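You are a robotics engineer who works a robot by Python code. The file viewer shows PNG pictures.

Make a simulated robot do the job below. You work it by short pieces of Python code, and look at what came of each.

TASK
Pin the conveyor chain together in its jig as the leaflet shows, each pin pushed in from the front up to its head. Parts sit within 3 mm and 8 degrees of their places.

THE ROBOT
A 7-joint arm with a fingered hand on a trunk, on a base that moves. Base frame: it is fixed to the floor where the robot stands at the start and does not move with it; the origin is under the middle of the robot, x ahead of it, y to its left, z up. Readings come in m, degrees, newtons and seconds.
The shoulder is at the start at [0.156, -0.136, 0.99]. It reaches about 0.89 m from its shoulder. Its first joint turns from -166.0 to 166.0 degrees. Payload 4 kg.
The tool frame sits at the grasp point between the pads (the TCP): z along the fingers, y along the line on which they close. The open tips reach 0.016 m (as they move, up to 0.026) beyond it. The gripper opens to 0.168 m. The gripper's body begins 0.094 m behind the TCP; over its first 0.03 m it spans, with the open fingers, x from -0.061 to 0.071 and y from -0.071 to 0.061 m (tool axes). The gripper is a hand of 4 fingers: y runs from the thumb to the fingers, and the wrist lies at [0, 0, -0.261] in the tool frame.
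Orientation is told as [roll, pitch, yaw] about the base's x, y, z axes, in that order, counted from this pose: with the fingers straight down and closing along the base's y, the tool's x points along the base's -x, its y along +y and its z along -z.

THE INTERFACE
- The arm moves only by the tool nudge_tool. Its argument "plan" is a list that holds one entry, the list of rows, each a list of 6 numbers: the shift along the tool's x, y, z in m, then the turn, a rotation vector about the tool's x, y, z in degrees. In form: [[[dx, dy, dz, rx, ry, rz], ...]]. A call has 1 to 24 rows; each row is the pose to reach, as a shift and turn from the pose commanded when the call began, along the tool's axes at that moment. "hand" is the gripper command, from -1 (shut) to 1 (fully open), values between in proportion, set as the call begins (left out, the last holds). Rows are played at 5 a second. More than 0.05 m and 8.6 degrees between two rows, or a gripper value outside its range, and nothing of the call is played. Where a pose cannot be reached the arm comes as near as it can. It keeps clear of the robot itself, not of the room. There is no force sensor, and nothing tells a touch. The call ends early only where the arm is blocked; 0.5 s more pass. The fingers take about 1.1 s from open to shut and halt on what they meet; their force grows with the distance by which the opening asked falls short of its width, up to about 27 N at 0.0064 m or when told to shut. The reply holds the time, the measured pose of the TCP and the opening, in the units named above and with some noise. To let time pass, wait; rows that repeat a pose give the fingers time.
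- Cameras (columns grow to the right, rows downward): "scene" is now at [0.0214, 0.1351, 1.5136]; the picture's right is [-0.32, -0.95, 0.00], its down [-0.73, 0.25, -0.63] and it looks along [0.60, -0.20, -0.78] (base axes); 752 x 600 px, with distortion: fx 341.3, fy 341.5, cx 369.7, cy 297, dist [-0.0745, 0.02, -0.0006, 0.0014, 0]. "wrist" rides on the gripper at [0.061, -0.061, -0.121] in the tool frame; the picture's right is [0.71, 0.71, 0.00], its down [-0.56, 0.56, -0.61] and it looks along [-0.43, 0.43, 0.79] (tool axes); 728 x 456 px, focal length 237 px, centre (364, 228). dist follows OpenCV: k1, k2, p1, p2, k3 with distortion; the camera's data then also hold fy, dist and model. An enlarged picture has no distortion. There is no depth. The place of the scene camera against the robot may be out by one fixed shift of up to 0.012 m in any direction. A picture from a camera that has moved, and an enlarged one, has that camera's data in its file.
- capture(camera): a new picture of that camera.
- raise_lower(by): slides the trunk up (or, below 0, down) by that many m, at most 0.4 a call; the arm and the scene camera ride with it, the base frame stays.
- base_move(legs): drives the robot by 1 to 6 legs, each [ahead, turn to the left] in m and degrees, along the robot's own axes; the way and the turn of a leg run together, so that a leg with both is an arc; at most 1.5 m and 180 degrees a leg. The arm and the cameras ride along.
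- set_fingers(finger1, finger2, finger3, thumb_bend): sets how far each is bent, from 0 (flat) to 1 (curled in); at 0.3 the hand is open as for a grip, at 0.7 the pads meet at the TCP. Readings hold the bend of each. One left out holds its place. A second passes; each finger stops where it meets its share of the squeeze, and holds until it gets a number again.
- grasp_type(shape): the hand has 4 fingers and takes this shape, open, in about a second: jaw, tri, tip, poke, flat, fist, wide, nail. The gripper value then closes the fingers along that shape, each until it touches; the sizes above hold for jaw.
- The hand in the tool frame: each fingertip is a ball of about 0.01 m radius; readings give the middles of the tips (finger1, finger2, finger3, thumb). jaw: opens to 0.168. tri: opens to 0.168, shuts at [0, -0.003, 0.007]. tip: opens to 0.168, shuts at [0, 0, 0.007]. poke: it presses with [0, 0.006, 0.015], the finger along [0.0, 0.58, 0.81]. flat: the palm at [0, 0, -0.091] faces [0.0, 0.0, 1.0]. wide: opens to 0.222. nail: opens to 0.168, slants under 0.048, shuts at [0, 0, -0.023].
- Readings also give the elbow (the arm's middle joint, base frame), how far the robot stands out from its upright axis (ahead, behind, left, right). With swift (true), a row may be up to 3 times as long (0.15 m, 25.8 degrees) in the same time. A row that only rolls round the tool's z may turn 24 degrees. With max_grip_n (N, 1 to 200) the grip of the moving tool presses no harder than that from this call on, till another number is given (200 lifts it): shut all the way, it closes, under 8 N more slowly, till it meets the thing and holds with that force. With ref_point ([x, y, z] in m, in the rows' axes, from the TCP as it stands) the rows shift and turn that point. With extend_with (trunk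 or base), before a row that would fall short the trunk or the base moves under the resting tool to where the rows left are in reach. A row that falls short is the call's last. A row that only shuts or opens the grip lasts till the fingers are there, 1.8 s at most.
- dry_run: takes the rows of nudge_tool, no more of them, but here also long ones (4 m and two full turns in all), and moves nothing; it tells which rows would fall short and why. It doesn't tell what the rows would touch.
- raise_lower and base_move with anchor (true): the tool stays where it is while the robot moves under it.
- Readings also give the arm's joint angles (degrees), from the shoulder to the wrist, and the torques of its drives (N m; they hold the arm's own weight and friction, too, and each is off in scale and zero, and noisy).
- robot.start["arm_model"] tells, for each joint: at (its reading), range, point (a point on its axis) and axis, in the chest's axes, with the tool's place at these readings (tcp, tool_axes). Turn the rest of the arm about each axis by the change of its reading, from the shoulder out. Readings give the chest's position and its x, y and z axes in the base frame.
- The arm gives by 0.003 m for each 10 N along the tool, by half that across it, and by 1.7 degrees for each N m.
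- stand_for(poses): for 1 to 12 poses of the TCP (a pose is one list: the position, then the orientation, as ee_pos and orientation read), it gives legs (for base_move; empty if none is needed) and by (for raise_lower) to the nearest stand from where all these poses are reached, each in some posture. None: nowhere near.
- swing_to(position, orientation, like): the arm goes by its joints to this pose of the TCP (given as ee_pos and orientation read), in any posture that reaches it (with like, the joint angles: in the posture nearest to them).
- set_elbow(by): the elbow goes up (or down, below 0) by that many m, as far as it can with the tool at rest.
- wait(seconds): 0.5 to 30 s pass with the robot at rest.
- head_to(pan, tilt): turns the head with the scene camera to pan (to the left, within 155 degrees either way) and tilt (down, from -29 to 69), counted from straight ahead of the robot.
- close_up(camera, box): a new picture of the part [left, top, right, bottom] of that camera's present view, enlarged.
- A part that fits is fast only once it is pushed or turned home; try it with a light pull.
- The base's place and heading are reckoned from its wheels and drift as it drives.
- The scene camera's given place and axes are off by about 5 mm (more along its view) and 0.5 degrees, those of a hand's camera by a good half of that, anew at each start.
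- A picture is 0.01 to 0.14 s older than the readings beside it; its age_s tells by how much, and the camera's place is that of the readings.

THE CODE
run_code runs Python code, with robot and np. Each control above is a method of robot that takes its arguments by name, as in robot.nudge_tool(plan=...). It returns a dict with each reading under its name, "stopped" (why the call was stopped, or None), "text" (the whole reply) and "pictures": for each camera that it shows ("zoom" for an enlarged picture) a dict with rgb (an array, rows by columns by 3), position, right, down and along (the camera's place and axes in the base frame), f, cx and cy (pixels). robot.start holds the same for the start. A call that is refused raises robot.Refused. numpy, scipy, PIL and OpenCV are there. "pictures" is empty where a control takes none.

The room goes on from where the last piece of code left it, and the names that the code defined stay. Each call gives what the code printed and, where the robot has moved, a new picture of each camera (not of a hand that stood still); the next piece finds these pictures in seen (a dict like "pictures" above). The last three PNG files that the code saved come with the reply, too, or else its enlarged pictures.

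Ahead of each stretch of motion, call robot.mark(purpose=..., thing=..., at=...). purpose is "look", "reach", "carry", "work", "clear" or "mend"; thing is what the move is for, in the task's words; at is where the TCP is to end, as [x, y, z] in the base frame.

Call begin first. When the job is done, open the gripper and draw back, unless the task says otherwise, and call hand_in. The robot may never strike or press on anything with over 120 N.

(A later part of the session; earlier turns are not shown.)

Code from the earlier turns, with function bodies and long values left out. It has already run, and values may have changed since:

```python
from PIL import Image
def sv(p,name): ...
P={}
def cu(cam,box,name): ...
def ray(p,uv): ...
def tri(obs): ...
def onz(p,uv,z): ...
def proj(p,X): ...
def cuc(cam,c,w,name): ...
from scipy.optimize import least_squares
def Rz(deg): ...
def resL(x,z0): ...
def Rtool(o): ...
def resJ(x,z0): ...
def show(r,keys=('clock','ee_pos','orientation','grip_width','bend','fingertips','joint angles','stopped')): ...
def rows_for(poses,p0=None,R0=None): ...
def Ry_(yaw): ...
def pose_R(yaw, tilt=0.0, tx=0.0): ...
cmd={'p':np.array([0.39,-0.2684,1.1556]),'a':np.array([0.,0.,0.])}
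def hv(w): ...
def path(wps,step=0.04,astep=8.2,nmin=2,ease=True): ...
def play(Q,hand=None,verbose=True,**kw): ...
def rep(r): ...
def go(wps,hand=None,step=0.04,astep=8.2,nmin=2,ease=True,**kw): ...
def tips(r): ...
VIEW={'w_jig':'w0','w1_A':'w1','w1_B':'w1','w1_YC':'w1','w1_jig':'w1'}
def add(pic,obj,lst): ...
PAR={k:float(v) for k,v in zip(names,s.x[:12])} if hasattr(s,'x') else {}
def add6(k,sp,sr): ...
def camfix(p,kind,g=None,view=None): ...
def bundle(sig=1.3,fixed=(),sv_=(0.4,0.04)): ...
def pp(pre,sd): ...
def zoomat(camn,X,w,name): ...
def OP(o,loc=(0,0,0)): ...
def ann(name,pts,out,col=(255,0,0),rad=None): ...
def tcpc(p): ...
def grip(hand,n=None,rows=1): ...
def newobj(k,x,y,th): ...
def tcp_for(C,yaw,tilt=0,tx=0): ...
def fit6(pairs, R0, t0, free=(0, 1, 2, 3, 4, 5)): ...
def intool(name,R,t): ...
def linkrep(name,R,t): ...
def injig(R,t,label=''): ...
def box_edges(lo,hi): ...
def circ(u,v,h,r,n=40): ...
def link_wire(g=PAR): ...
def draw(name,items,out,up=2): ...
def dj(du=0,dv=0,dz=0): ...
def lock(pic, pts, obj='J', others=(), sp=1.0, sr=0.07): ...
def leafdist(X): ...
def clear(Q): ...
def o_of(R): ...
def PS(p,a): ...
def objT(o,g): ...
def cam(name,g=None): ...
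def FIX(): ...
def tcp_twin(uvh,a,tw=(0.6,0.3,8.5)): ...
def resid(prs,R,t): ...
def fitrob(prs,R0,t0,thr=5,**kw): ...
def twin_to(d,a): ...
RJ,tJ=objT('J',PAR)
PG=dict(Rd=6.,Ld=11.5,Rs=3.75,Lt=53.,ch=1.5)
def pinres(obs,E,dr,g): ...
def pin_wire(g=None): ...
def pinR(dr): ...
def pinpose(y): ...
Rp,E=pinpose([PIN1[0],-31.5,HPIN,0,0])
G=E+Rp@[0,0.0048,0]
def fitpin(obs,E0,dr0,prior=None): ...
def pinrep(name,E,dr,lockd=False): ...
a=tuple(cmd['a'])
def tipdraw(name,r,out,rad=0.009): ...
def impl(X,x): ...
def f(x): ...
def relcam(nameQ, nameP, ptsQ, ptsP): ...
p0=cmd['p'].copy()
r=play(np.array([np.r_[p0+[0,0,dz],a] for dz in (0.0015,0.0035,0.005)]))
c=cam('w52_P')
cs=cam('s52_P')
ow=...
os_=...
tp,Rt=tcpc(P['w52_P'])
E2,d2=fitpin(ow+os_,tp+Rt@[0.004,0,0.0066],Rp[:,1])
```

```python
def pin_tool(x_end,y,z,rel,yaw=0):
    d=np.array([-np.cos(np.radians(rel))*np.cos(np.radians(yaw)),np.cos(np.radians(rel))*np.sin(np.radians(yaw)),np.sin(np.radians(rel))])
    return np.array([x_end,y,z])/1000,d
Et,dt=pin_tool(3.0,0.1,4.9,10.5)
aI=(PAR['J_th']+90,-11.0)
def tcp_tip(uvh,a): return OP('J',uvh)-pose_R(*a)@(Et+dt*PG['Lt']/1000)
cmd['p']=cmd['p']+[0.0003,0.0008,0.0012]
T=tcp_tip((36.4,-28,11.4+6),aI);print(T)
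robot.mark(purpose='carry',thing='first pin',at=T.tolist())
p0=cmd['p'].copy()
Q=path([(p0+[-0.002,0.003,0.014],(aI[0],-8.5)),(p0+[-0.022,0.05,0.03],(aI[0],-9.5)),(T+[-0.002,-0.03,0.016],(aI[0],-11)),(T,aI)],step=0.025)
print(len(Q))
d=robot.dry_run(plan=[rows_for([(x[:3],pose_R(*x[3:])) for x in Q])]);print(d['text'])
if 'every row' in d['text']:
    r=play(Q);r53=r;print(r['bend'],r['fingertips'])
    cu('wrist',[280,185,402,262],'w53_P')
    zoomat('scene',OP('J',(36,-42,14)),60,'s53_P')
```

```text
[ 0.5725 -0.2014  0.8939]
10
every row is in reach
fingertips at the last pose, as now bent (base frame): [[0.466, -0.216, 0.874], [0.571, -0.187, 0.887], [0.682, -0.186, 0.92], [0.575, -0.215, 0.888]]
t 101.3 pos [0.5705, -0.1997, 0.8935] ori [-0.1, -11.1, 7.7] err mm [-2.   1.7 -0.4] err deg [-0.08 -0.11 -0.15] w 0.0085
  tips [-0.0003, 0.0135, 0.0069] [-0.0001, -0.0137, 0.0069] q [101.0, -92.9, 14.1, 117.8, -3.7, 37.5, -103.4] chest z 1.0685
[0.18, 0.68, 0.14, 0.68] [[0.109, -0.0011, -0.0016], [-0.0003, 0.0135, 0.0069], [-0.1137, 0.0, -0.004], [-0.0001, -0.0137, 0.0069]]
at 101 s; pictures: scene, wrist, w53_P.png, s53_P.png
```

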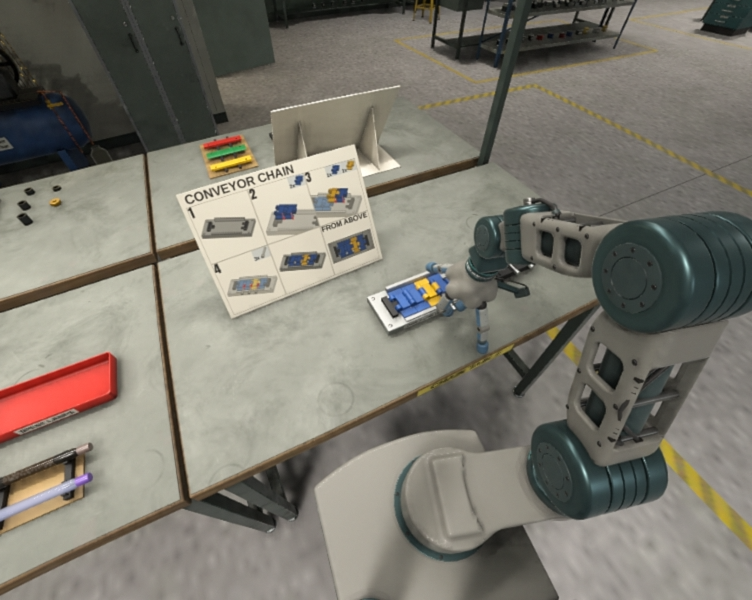

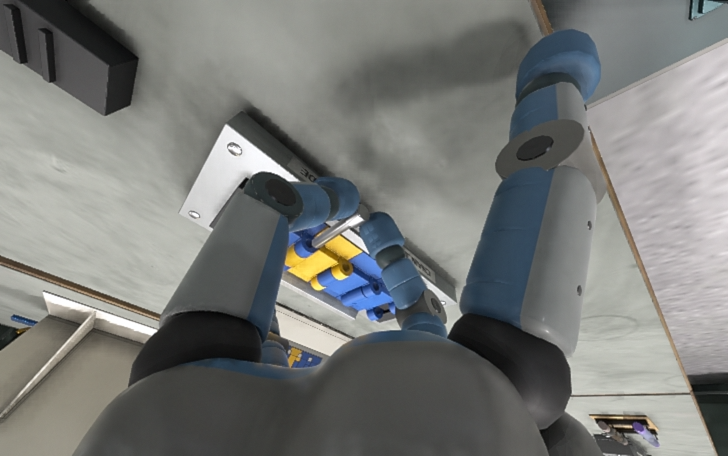

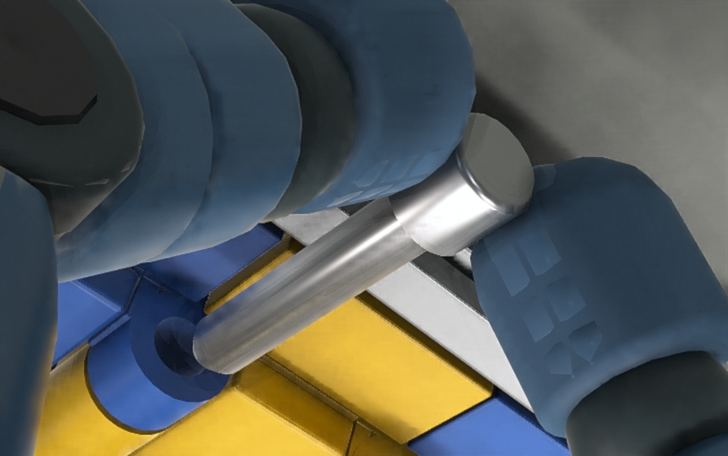

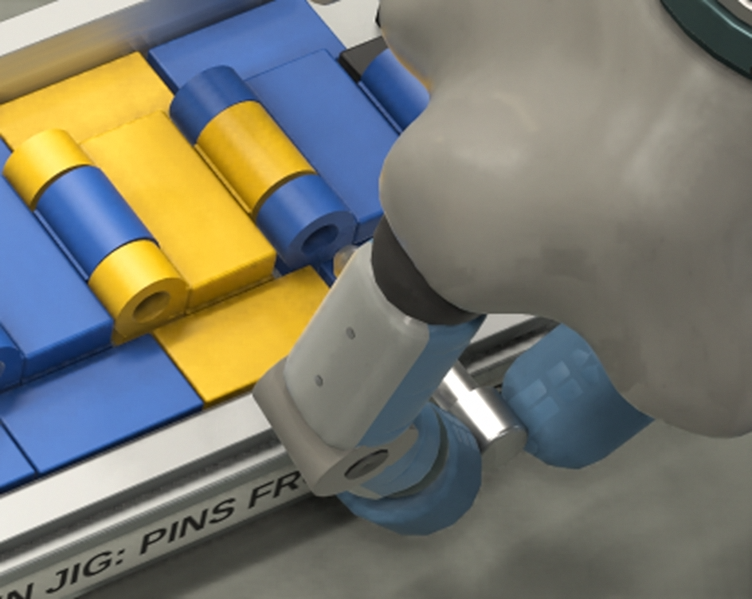

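```python
def hinge_wire(g=PAR):
    return [circ(-g['p']/2,-g['f2'],g['hk'],g['Rk']),circ(-g['p']/2,-g['f2'],g['hk'],g['Rh']),circ(-g['p']/2,-g['f1'],g['hk'],g['Rk'])]+box_edges((-g['a'],-g['b2'],g['t']),(g['a'],-g['b1'],g['t']))+box_edges((-g['c'],-g['d'],g['h']),(g['c'],g['d'],g['h']))
cu('wrist',[280,228,402,305],'w53_J')
def links(ks=('L2','L3','L4')): return [(hinge_wire(),*objT(k,PAR),(0,255,0)) for k in ks]
draw('w53_J',links(),'a.png');draw('s53_P',links(),'b.png')
```

```text
at 101 s; pictures: w53_J.png, a.png, b.png
```

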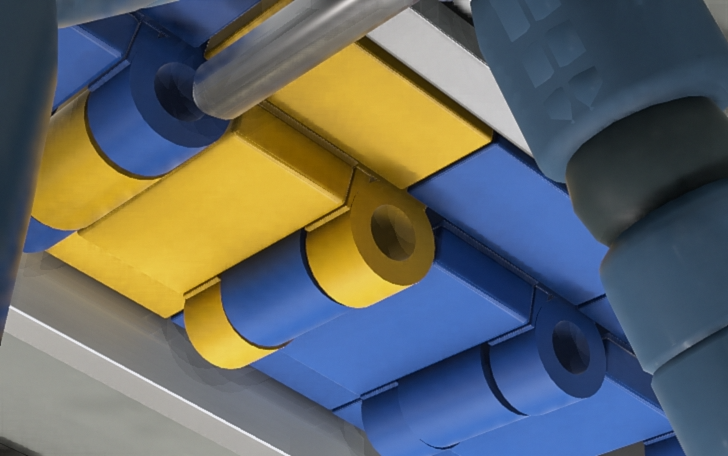

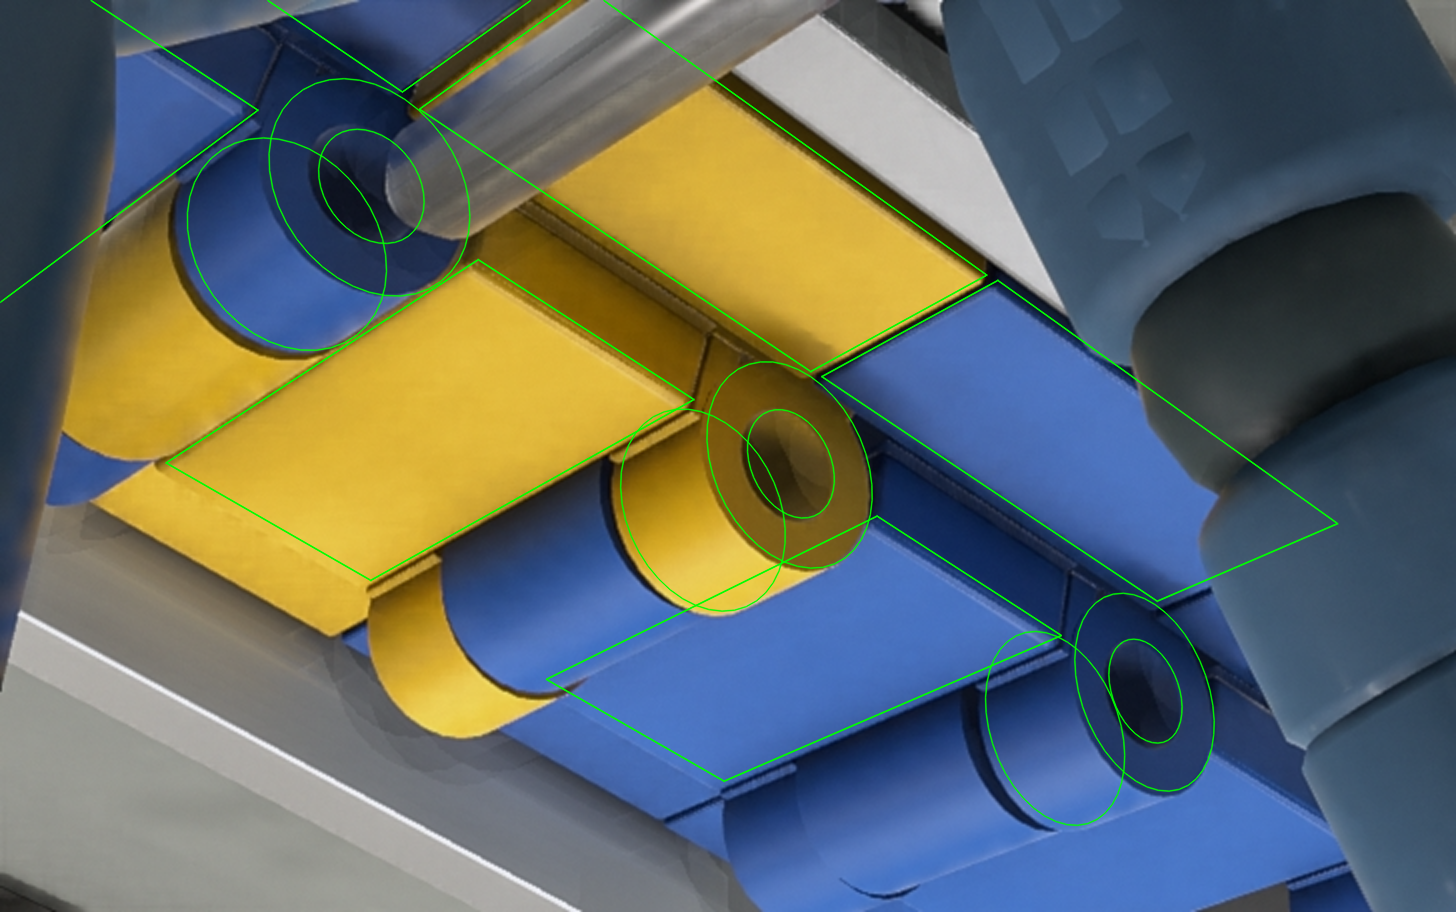

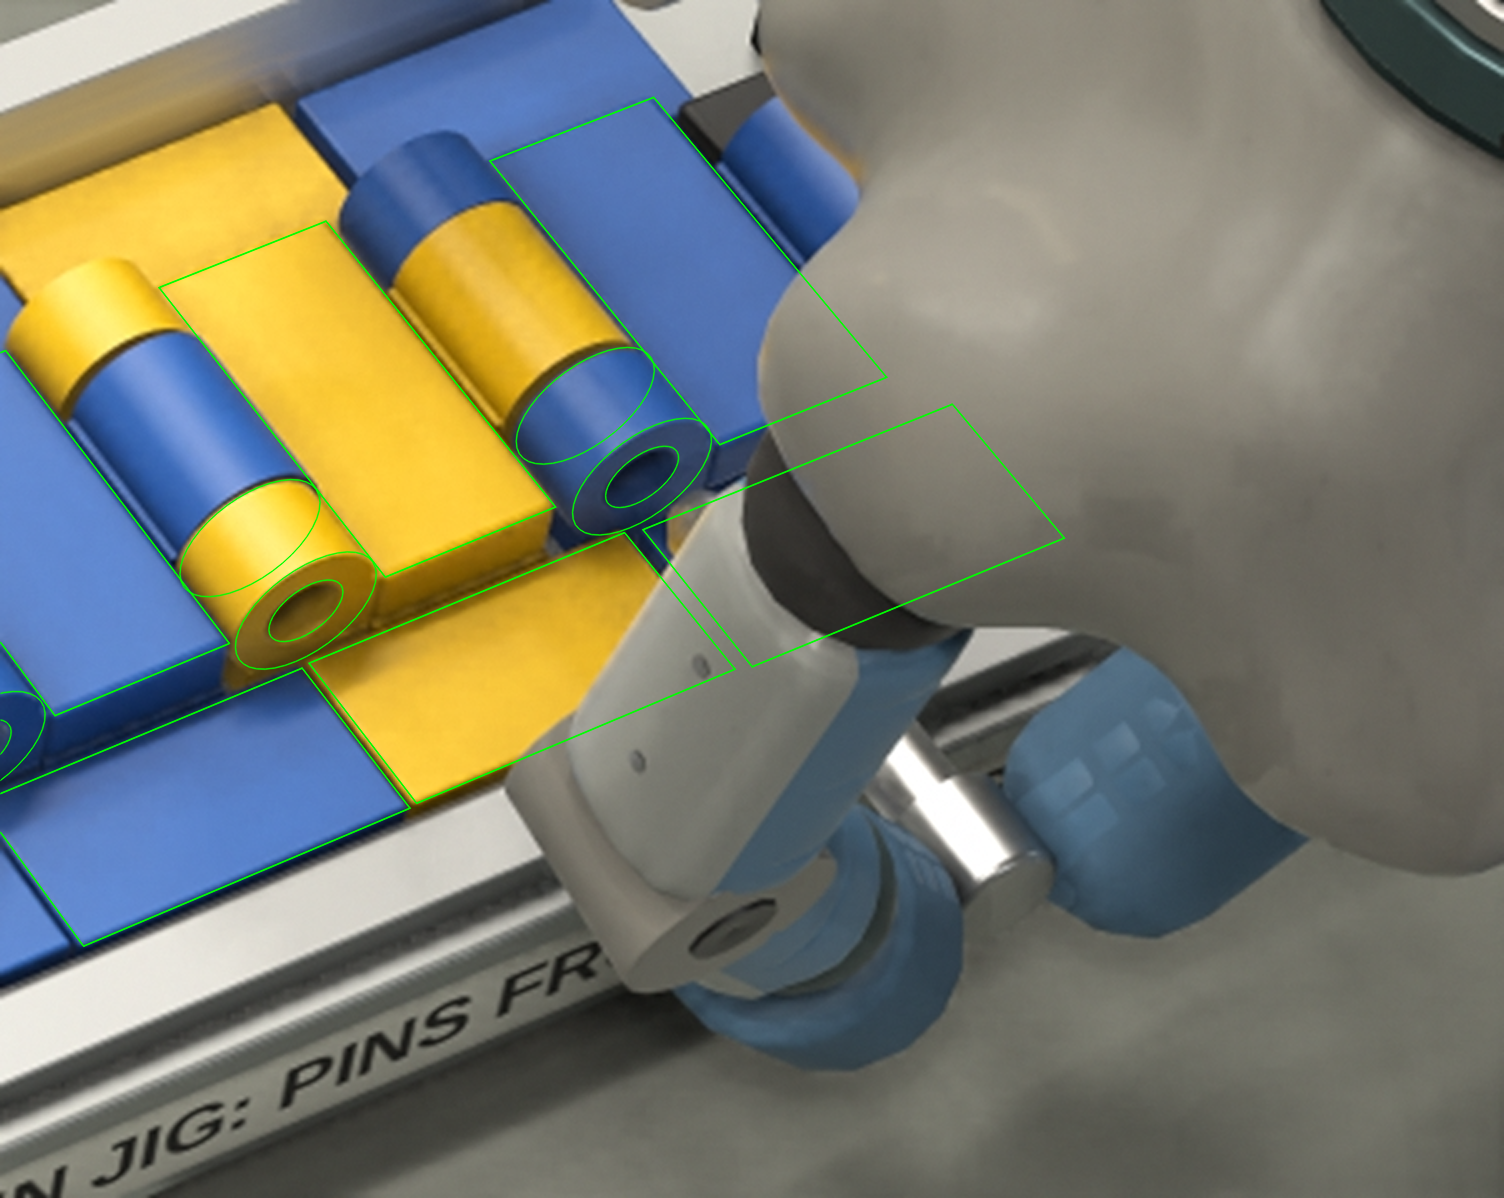

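```python
def lock2(pic,pts,others=(),sp=1.0,sr=0.07):
    v='v_'+pic
    for n in (pic,)+tuple(others): VIEW[n]=v
    X=np.array([objT(o,PAR)[0]@np.array(eval(s,{},PAR),float)/1000+objT(o,PAR)[1] for _,o,s in pts]);U=np.array([u for u,_,_ in pts],float)
    def res(x):
        g=dict(PAR);g.update({f'{v}_{i}':x[i] for i in range(6)})
        return np.r_[(proj(cam(pic,g),X)-U).ravel()/1.0,x[:3]/sp,x[3:]/sr]
    so=least_squares(res,np.zeros(6),loss='soft_l1',f_scale=1.5)
    PAR.update({f'{v}_{i}':float(so.x[i]) for i in range(6)});print('  lock',pic,so.x.round(2),'rms',(so.fun[:-6].std()).round(2))
HO='-p/2,-f2,hk'
lock2('w53_J',[((181,92),'L4',HO),((393.5,232.5),'L3',HO),((571,347),'L2',HO),((490,140),'L3','-a,-b2,t'),((78,232),'L3','c,d,h'),((347,202),'L3','-c,-d,h'),((530,319),'L2','-c,-d,h'),((361,394),'L2','-c,d,h'),((165,318),'L3','-a,b2,t'),((45,251),'L3','a,b2,t')],others=('w53_P',))
lock2('s53_P',[((320.5,238.5),'L4',HO),((152,306),'L3',HO),((207,402),'L3','-a,-b2,t'),((138,51),'L3','a,b2,t'),((149,50),'L4','-a,b2,t'),((41,473),'L2','-a,-b2,t')])
def snap(name,obs,E,dr,rng=2.5):
    # moves each picked outline point to the nearest strong edge across the outline
    from scipy.ndimage import map_coordinates,gaussian_filter
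    im=np.stack([gaussian_filter(P[name]['rgb'][...,k].astype(float),0.8) for k in range(3)]);out=[]
    for c,kind,pts in obs:
        new=[]
        for uv in pts:
            uv=np.array(uv,float)
            if kind=='c': new.append(uv);continue
            g=np.array([(pinres([(c,kind,[uv+e])],E,dr,PG)-pinres([(c,kind,[uv-e])],E,dr,PG))[0] for e in np.eye(2)*0.5]);g/=np.linalg.norm(g)+1e-9
            s_=np.arange(-rng-0.5,rng+0.51,0.25);tn=np.array([-g[1],g[0]])
            prof=np.mean([[map_coordinates(ch,[uv[1]+s_*g[1]+k*tn[1],uv[0]+s_*g[0]+k*tn[0]],order=1) for ch in im] for k in (-1.5,0,1.5)],0)
            gr=np.linalg.norm(prof[:,4:]-prof[:,:-4],axis=0);new.append(uv+s_[2:-2][gr.argmax()]*g)
        out.append((c,kind,new))
    return out
def pinjig(E,dr):
    e=RJ.T@(E-tJ)*1000;d=RJ.T@dr;tip=e+d*PG['Lt']
    print('  in jig: end',e.round(2),'tip',tip.round(2),'yaw(to +u)',np.degrees(np.arctan2(d[0],d[1])).round(2),'pitch up',np.degrees(np.arcsin(d[2])).round(2));return e,d,tip
c=cam('w53_P');cs=cam('s53_P')
ow=[(c,'end',[(472,113),(500,122),(524,150),(533,180),(528,203)]),(c,'head',[(500,226),(470,246)]),(c,'sh',[(391,203),(405,233),(425,251),(445,256)]),(c,'shaft',[(370,203),(335,228),(300,253),(210,317),(410,262),(330,313),(290,338),(243,368)]),(c,'tip',[(194,350),(201,364)])]
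os_=[(cs,'end',[(525,436),(522,448),(505,461)]),(cs,'head',[(497,393),(512,412)]),(cs,'shaft',[(462,366),(470,378),(437,400)]),(cs,'tip',[(334,263),(340,251)])]
tp,Rt=tcpc(P['w53_P']);E0,d0=tp+Rt@Et,Rt@dt
E2,d2=fitpin(ow+os_,E0,d0);pinjig(E2,d2)
ow=snap('w53_P',ow,E2,d2);os_=snap('s53_P',os_,E2,d2)
E3,d3=fitpin(ow,E2,d2);pinjig(E3,d3)
E2,d2=fitpin(ow+os_,E2,d2);pinjig(E2,d2);pinrep('w53_P',E2,d2,True)
draw('w53_P',[(pin_wire(),pinR(d2),E2,(255,0,0))]+links(('L4',)),'a.png');draw('s53_P',[(pin_wire(),pinR(d2),E2,(255,0,0))],'b.png')
```

```text
lock w53_J [ 0.31  0.67 -0.65 -0.01  0.07 -0.05] rms 14.9
  lock s53_P [ 0.38 -0.12 -0.17  0.    0.01 -0.02] rms 0.51
  pin rms 1.47 sd [0.08 0.1  0.12 0.15 0.18]
  in jig: end [ 35.59 -81.61  15.95] tip [ 35.69 -28.4   15.25] yaw(to +u) 0.11 pitch up -0.75
  pin rms 1.13 sd [0.3  0.4  0.51 0.2  0.27]
  in jig: end [ 36.41 -82.65  17.17] tip [ 36.34 -29.44  16.15] yaw(to +u) -0.07 pitch up -1.1
  pin rms 1.35 sd [0.07 0.09 0.11 0.16 0.21]
  in jig: end [ 35.8  -81.8   16.13] tip [ 35.93 -28.59  15.33] yaw(to +u) 0.13 pitch up -0.85
  grip point in tool [-2.07 -0.1   5.77] dir: yaw 0.2 pitch down rel tool 11.8 world pitch down 0.9
at 101 s; pictures: a.png, b.png
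```

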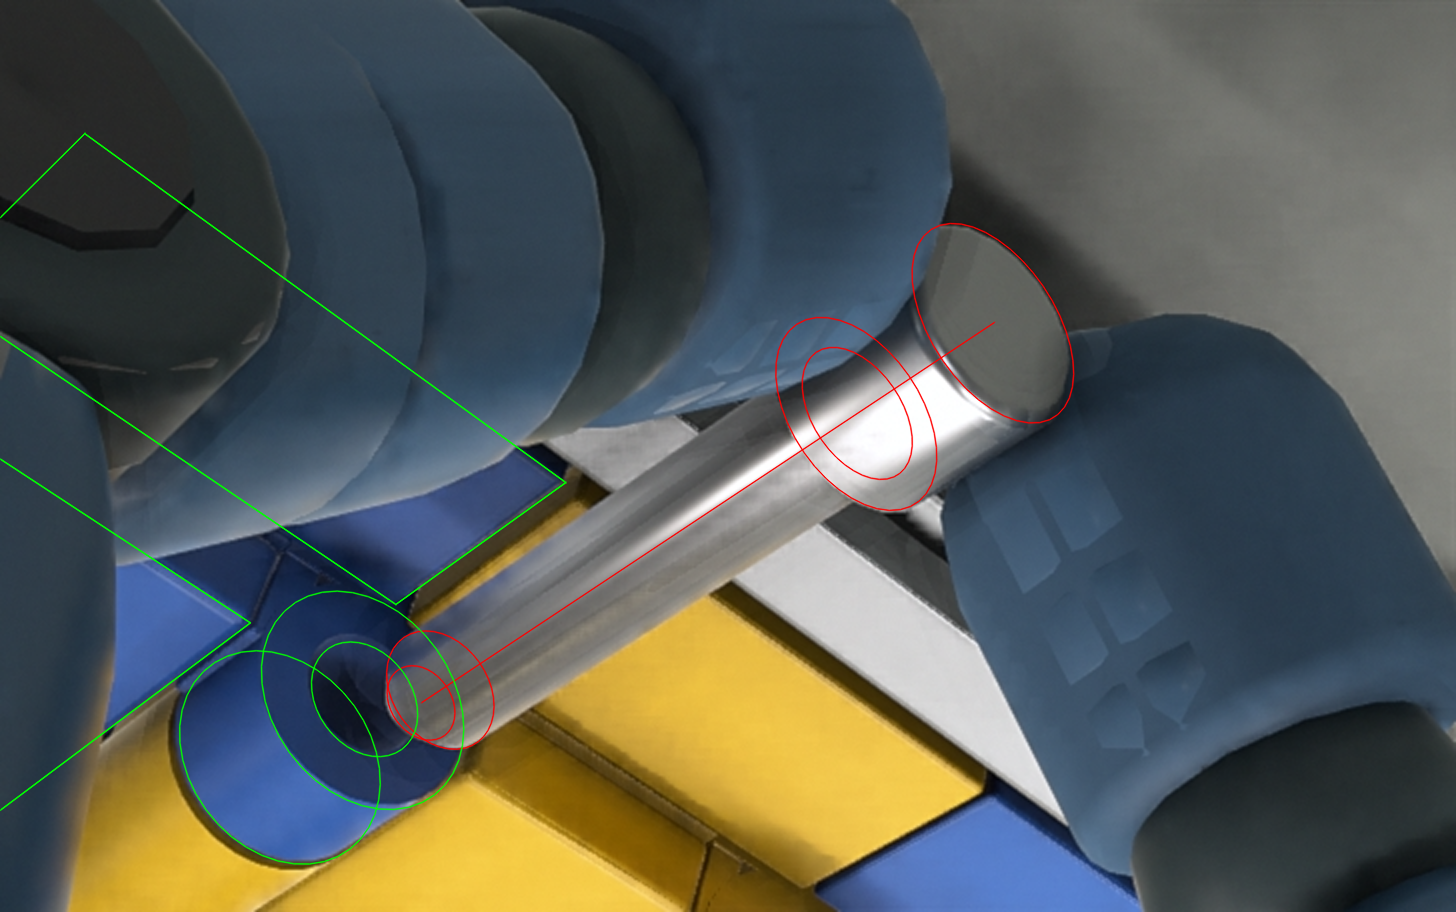

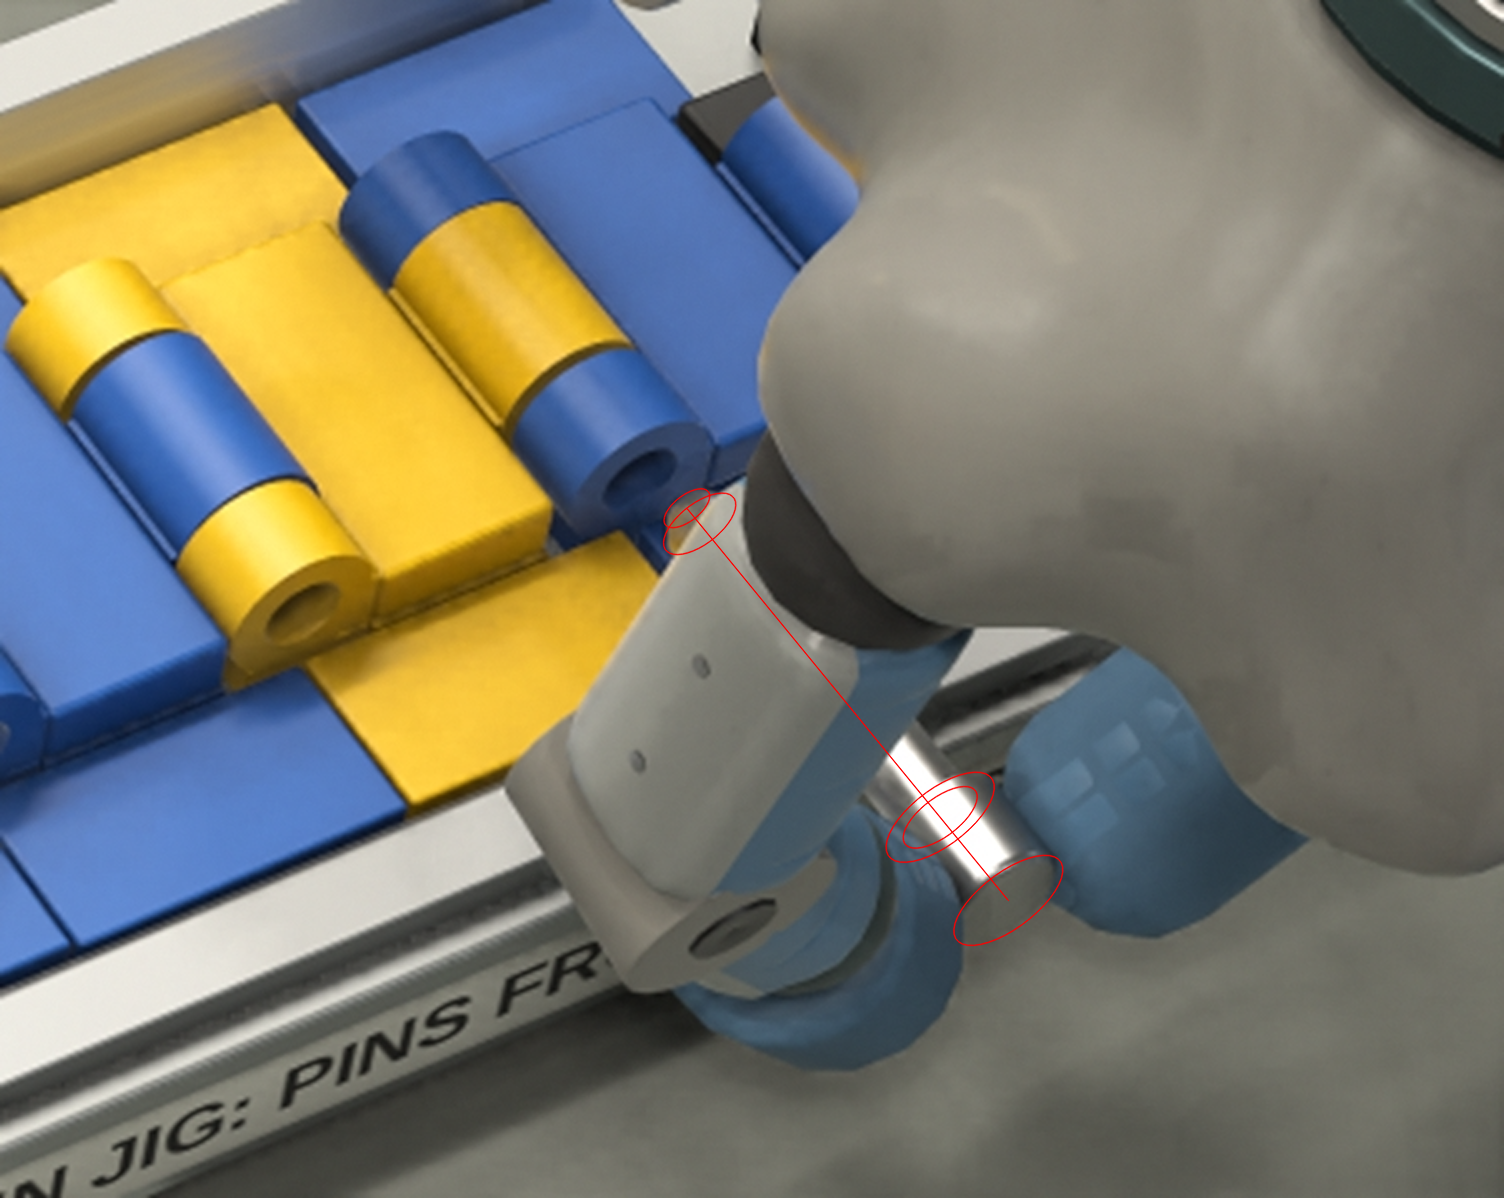

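```python
import inspect
print(PG)
cu('wrist',[280,185,402,262],'w54_P')
cu('wrist',[280,228,402,305],'w54_J')
zoomat('scene',OP('J',(36,-40,12)),110,'s54_P')
```

```text
{'Rd': np.float64(5.960041096123371), 'Ld': np.float64(10.94351424354246), 'Rs': np.float64(4.078358353343598), 'Lt': np.float64(53.21769184257236), 'ch': 1.5}
at 101 s; pictures: w54_P.png, w54_J.png, s54_P.png
```

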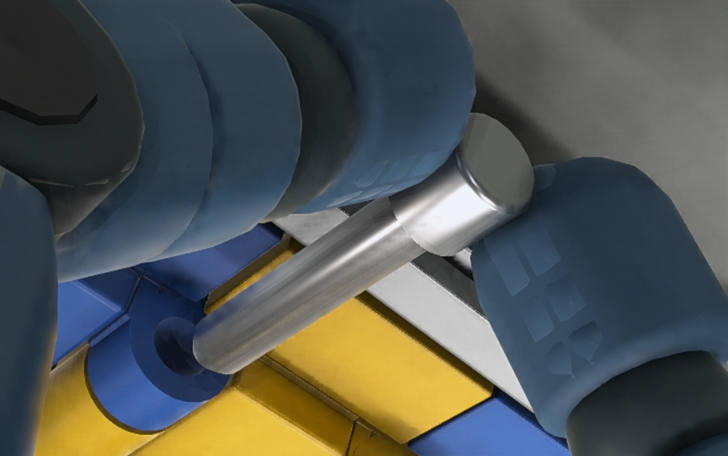

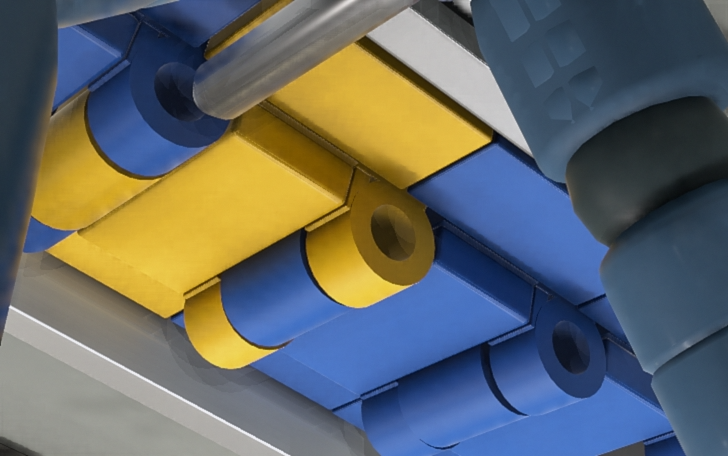

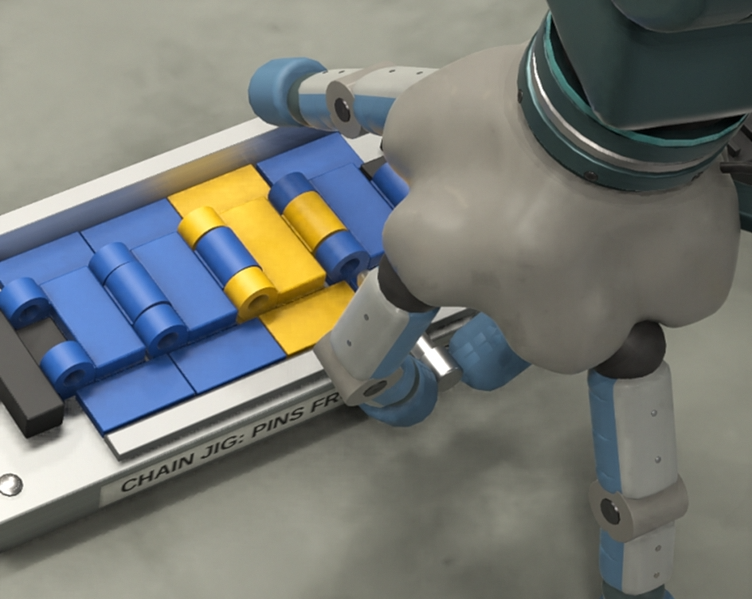

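```python
def hold_from(E,d):
    global Ec,dc
    Ec=cmd['R'].T@(E-cmd['p']);dc=cmd['R'].T@d
def pose_for_tip(uvh,a):
    return np.r_[OP('J',uvh)-pose_R(*a)@(Ec+dc*PG['Lt']/1000),a]
hold_from(E2,d2);print(Ec*1000,dc)
a=(7.83,-11.8,0)
print(RJ.T@pose_R(*a)@dc)
w=pose_for_tip((36.4,-23.0,11.6),a);print(w,(RJ.T@(w[:3]-cmd['p'])*1000).round(2))
robot.mark(purpose='carry',thing='first pin to the right hinge',at=[float(x) for x in w[:3]])
r=go([w],step=0.004,nmin=3)
cu('wrist',[280,185,402,262],'w55_P')
cu('wrist',[280,228,402,305],'w55_J')
zoomat('scene',OP('J',(36,-40,12)),110,'s55_P')
```

```text
[3.7271 0.6965 5.5837] [-0.9787 -0.0023  0.2054]
[ 0.0023  1.     -0.001 ]
[  0.5781  -0.2011   0.8895   7.83   -11.8      0.    ] [ 0.47  5.49 -4.44]
Traceback (most recent call last):
  File "code100", line 11, in <module>
    r=go([w],step=0.004,nmin=3)
  File "code11", line 39, in go
    return play(path(wps,step,astep,nmin,ease),hand,**kw)
                ~~~~^^^^^^^^^^^^^^^^^^^^^^^^^^
  File "code11", line 10, in path
    Q=np.array([np.r_[cmd['p'],cmd['a']]]+[np.r_[w[0],(list(np.atleast_1d(w[1]))+[0,0])[:3]] for w in wps],float)
ValueError: setting an array element with a sequence. The requested array has an inhomogeneous shape after 1 dimensions. The detected shape was (2,) + inhomogeneous part.
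at 101 s; pictures: none, as the robot has not moved
```

```python
def WP(uvh,a):
    w=pose_for_tip(uvh,a);return (w[:3],tuple(w[3:]))
w=WP((36.4,-23.0,11.6),a)
r=go([w],step=0.004,nmin=3)
cu('wrist',[280,185,402,262],'w55_P')
cu('wrist',[280,228,402,305],'w55_J')
zoomat('scene',OP('J',(36,-40,12)),110,'s55_P')
```

```text
t 102.6 pos [0.5772, -0.2014, 0.8885] ori [-0.2, -11.9, 7.9] err mm [-0.9 -0.3 -1. ] err deg [-0.18 -0.13  0.03] w 0.0086
  tips [-0.0003, 0.0135, 0.0069] [-0.0001, -0.0137, 0.0069] q [100.8, -92.4, 15.0, 117.6, -4.0, 35.9, -103.7] chest z 1.0685
at 103 s; pictures: scene, wrist, w55_P.png, w55_J.png, s55_P.png
```

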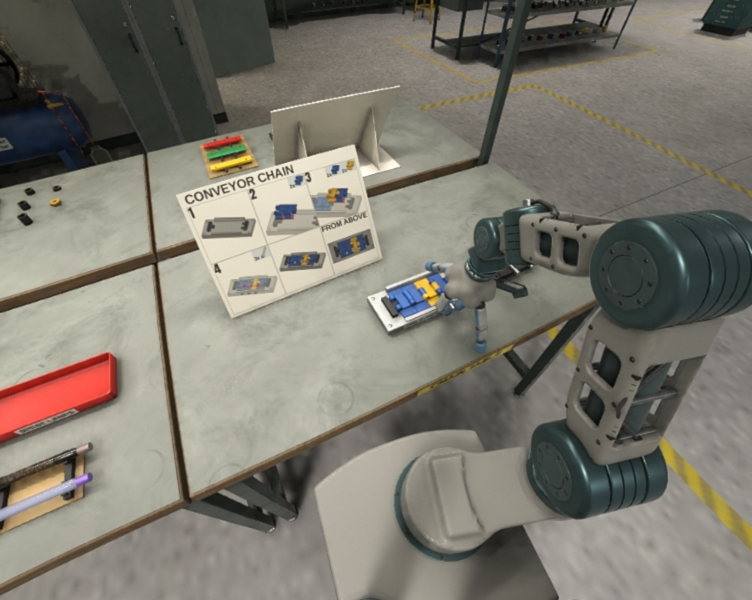

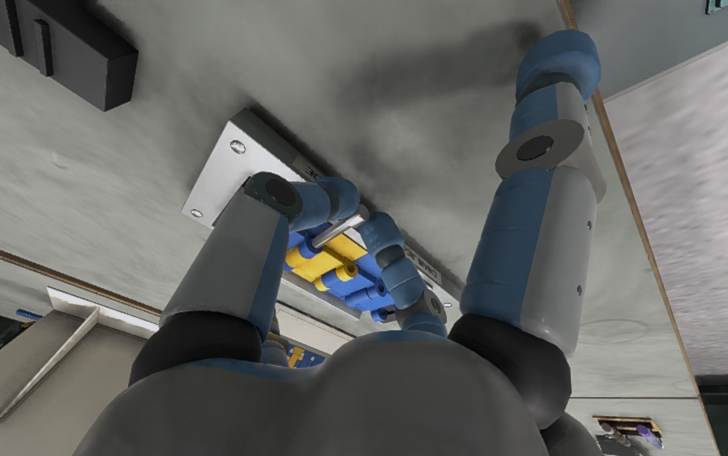

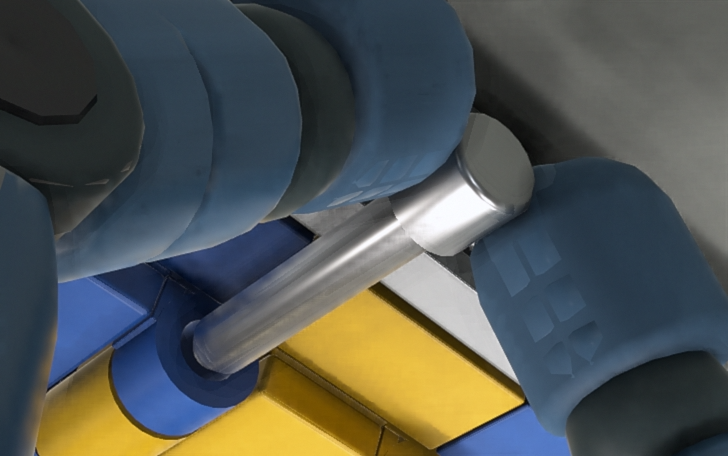

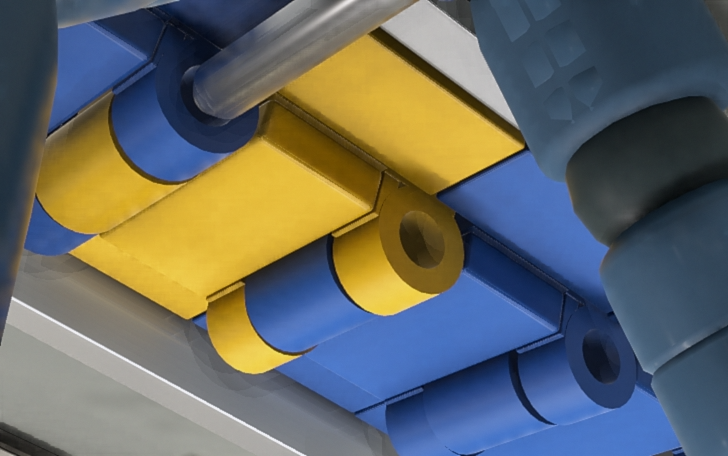

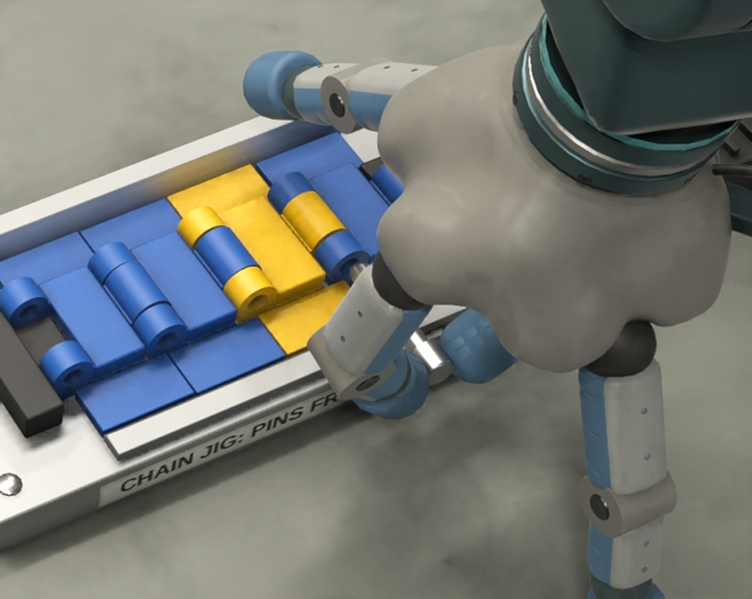

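```python
print(HO)
lock2('w55_J',[((421.5,238.5),'L3',HO),((601.5,356.5),'L2',HO)],others=('w55_P',))
def camRT(n):
    c=cam(n);return np.stack([c['right'],c['down'],c['along']],1),np.array(c['position'])
def carry_pin(n0,E,d,n1):
    R0,t0=camRT(n0);R1,t1=camRT(n1);return R1@R0.T@(E-t0)+t1,R1@R0.T@d
E3,d3=carry_pin('w53_P',E2,d2,'w55_P')
pinjig(E3,d3)
draw('w55_J',links()+[(pin_wire(),pinR(d3),E3,(255,0,0))],'o1.png')
draw('w55_P',links()+[(pin_wire(),pinR(d3),E3,(255,0,0))],'o2.png')
```

```text
-p/2,-f2,hk
  lock w55_J [ 0.72  0.33 -0.04 -0.01 -0.01 -0.  ] rms 0.53
  in jig: end [ 37.04 -75.79  12.53] tip [ 36.94 -22.57  12.55] yaw(to +u) -0.11 pitch up 0.03
at 103 s; pictures: o1.png, o2.png
```

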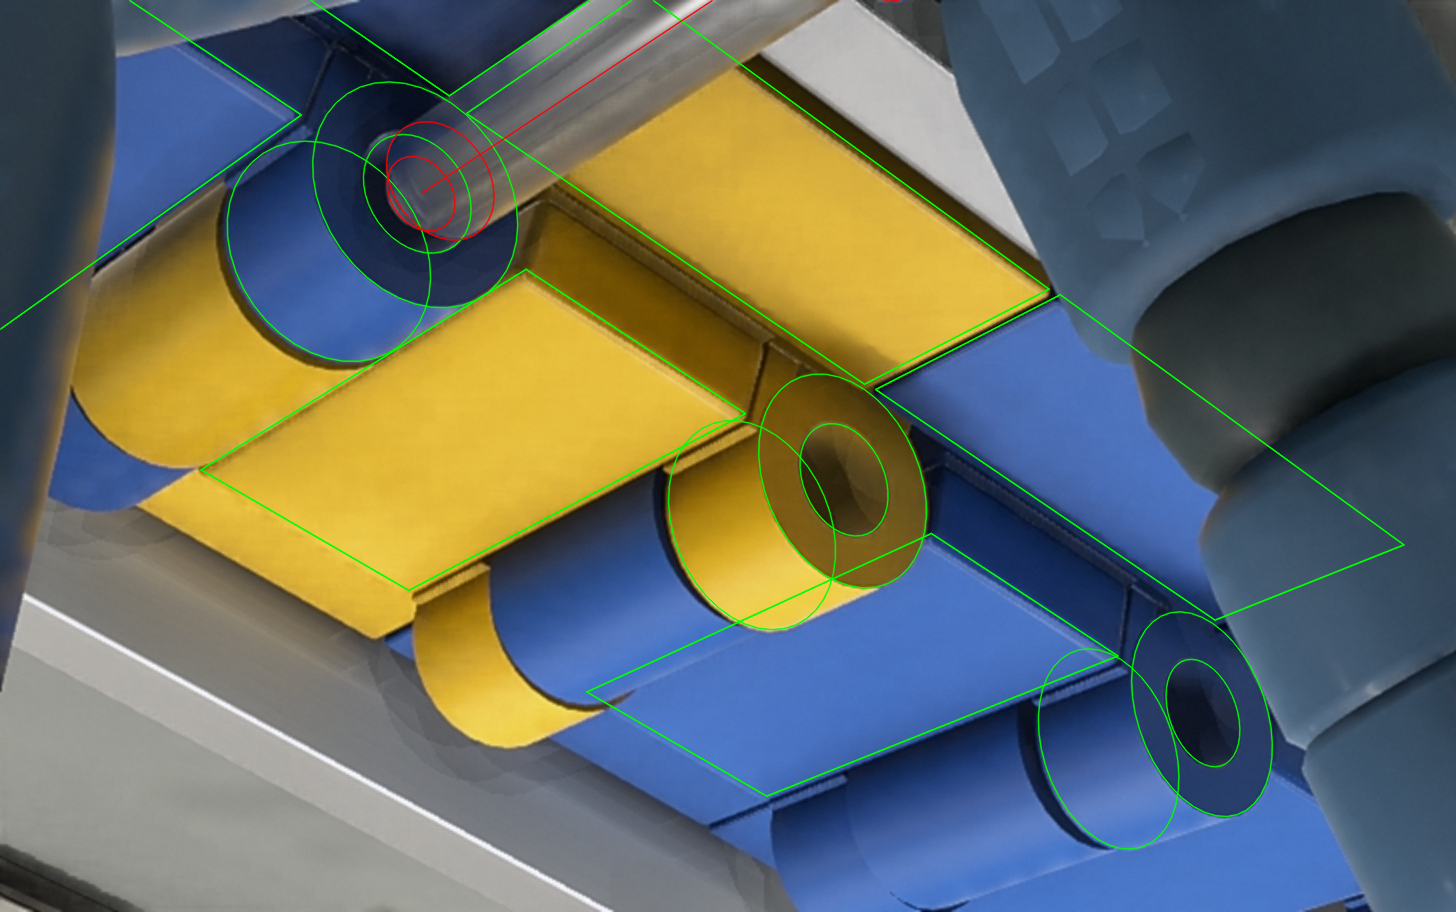

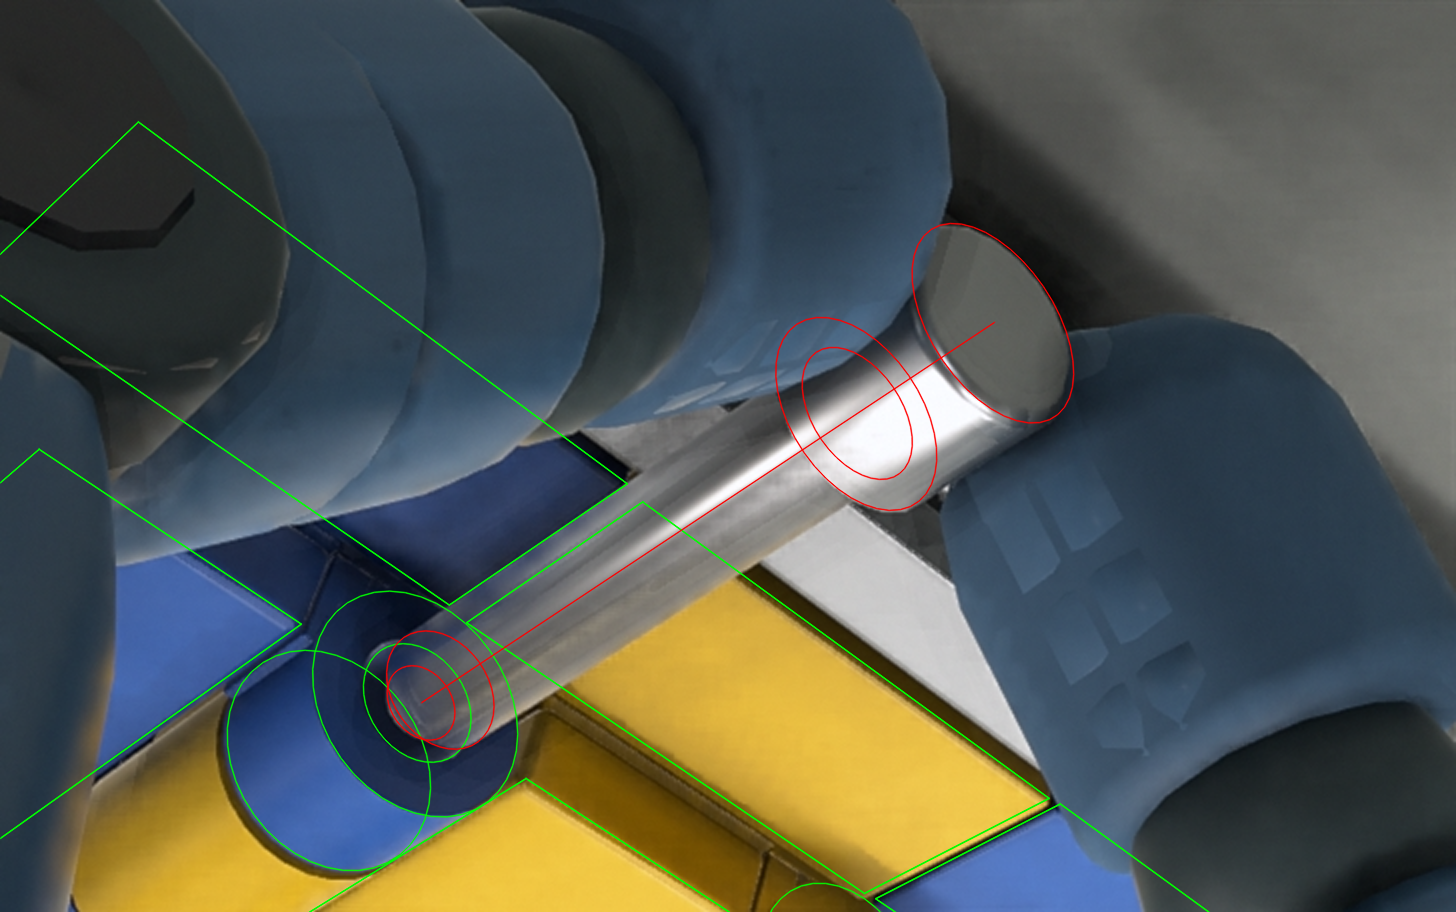

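```python
zoomat('scene',OP('J',(36,-45,12)),64,'s55_Z')
print(VIEW.get('s53_P'),[PAR.get(f"{VIEW.get('s53_P')}_{i}") for i in range(6)])
draw('s55_Z',links()+[(pin_wire(),pinR(d3),E3,(255,0,0))],'o1.png')
```

```text
v_s53_P [0.3754156708426297, -0.11891188298968405, -0.16586262753682796, 0.0005890204229645863, 0.006678494239734894, -0.019016689523163745]
at 103 s; pictures: s55_Z.png, o1.png
```

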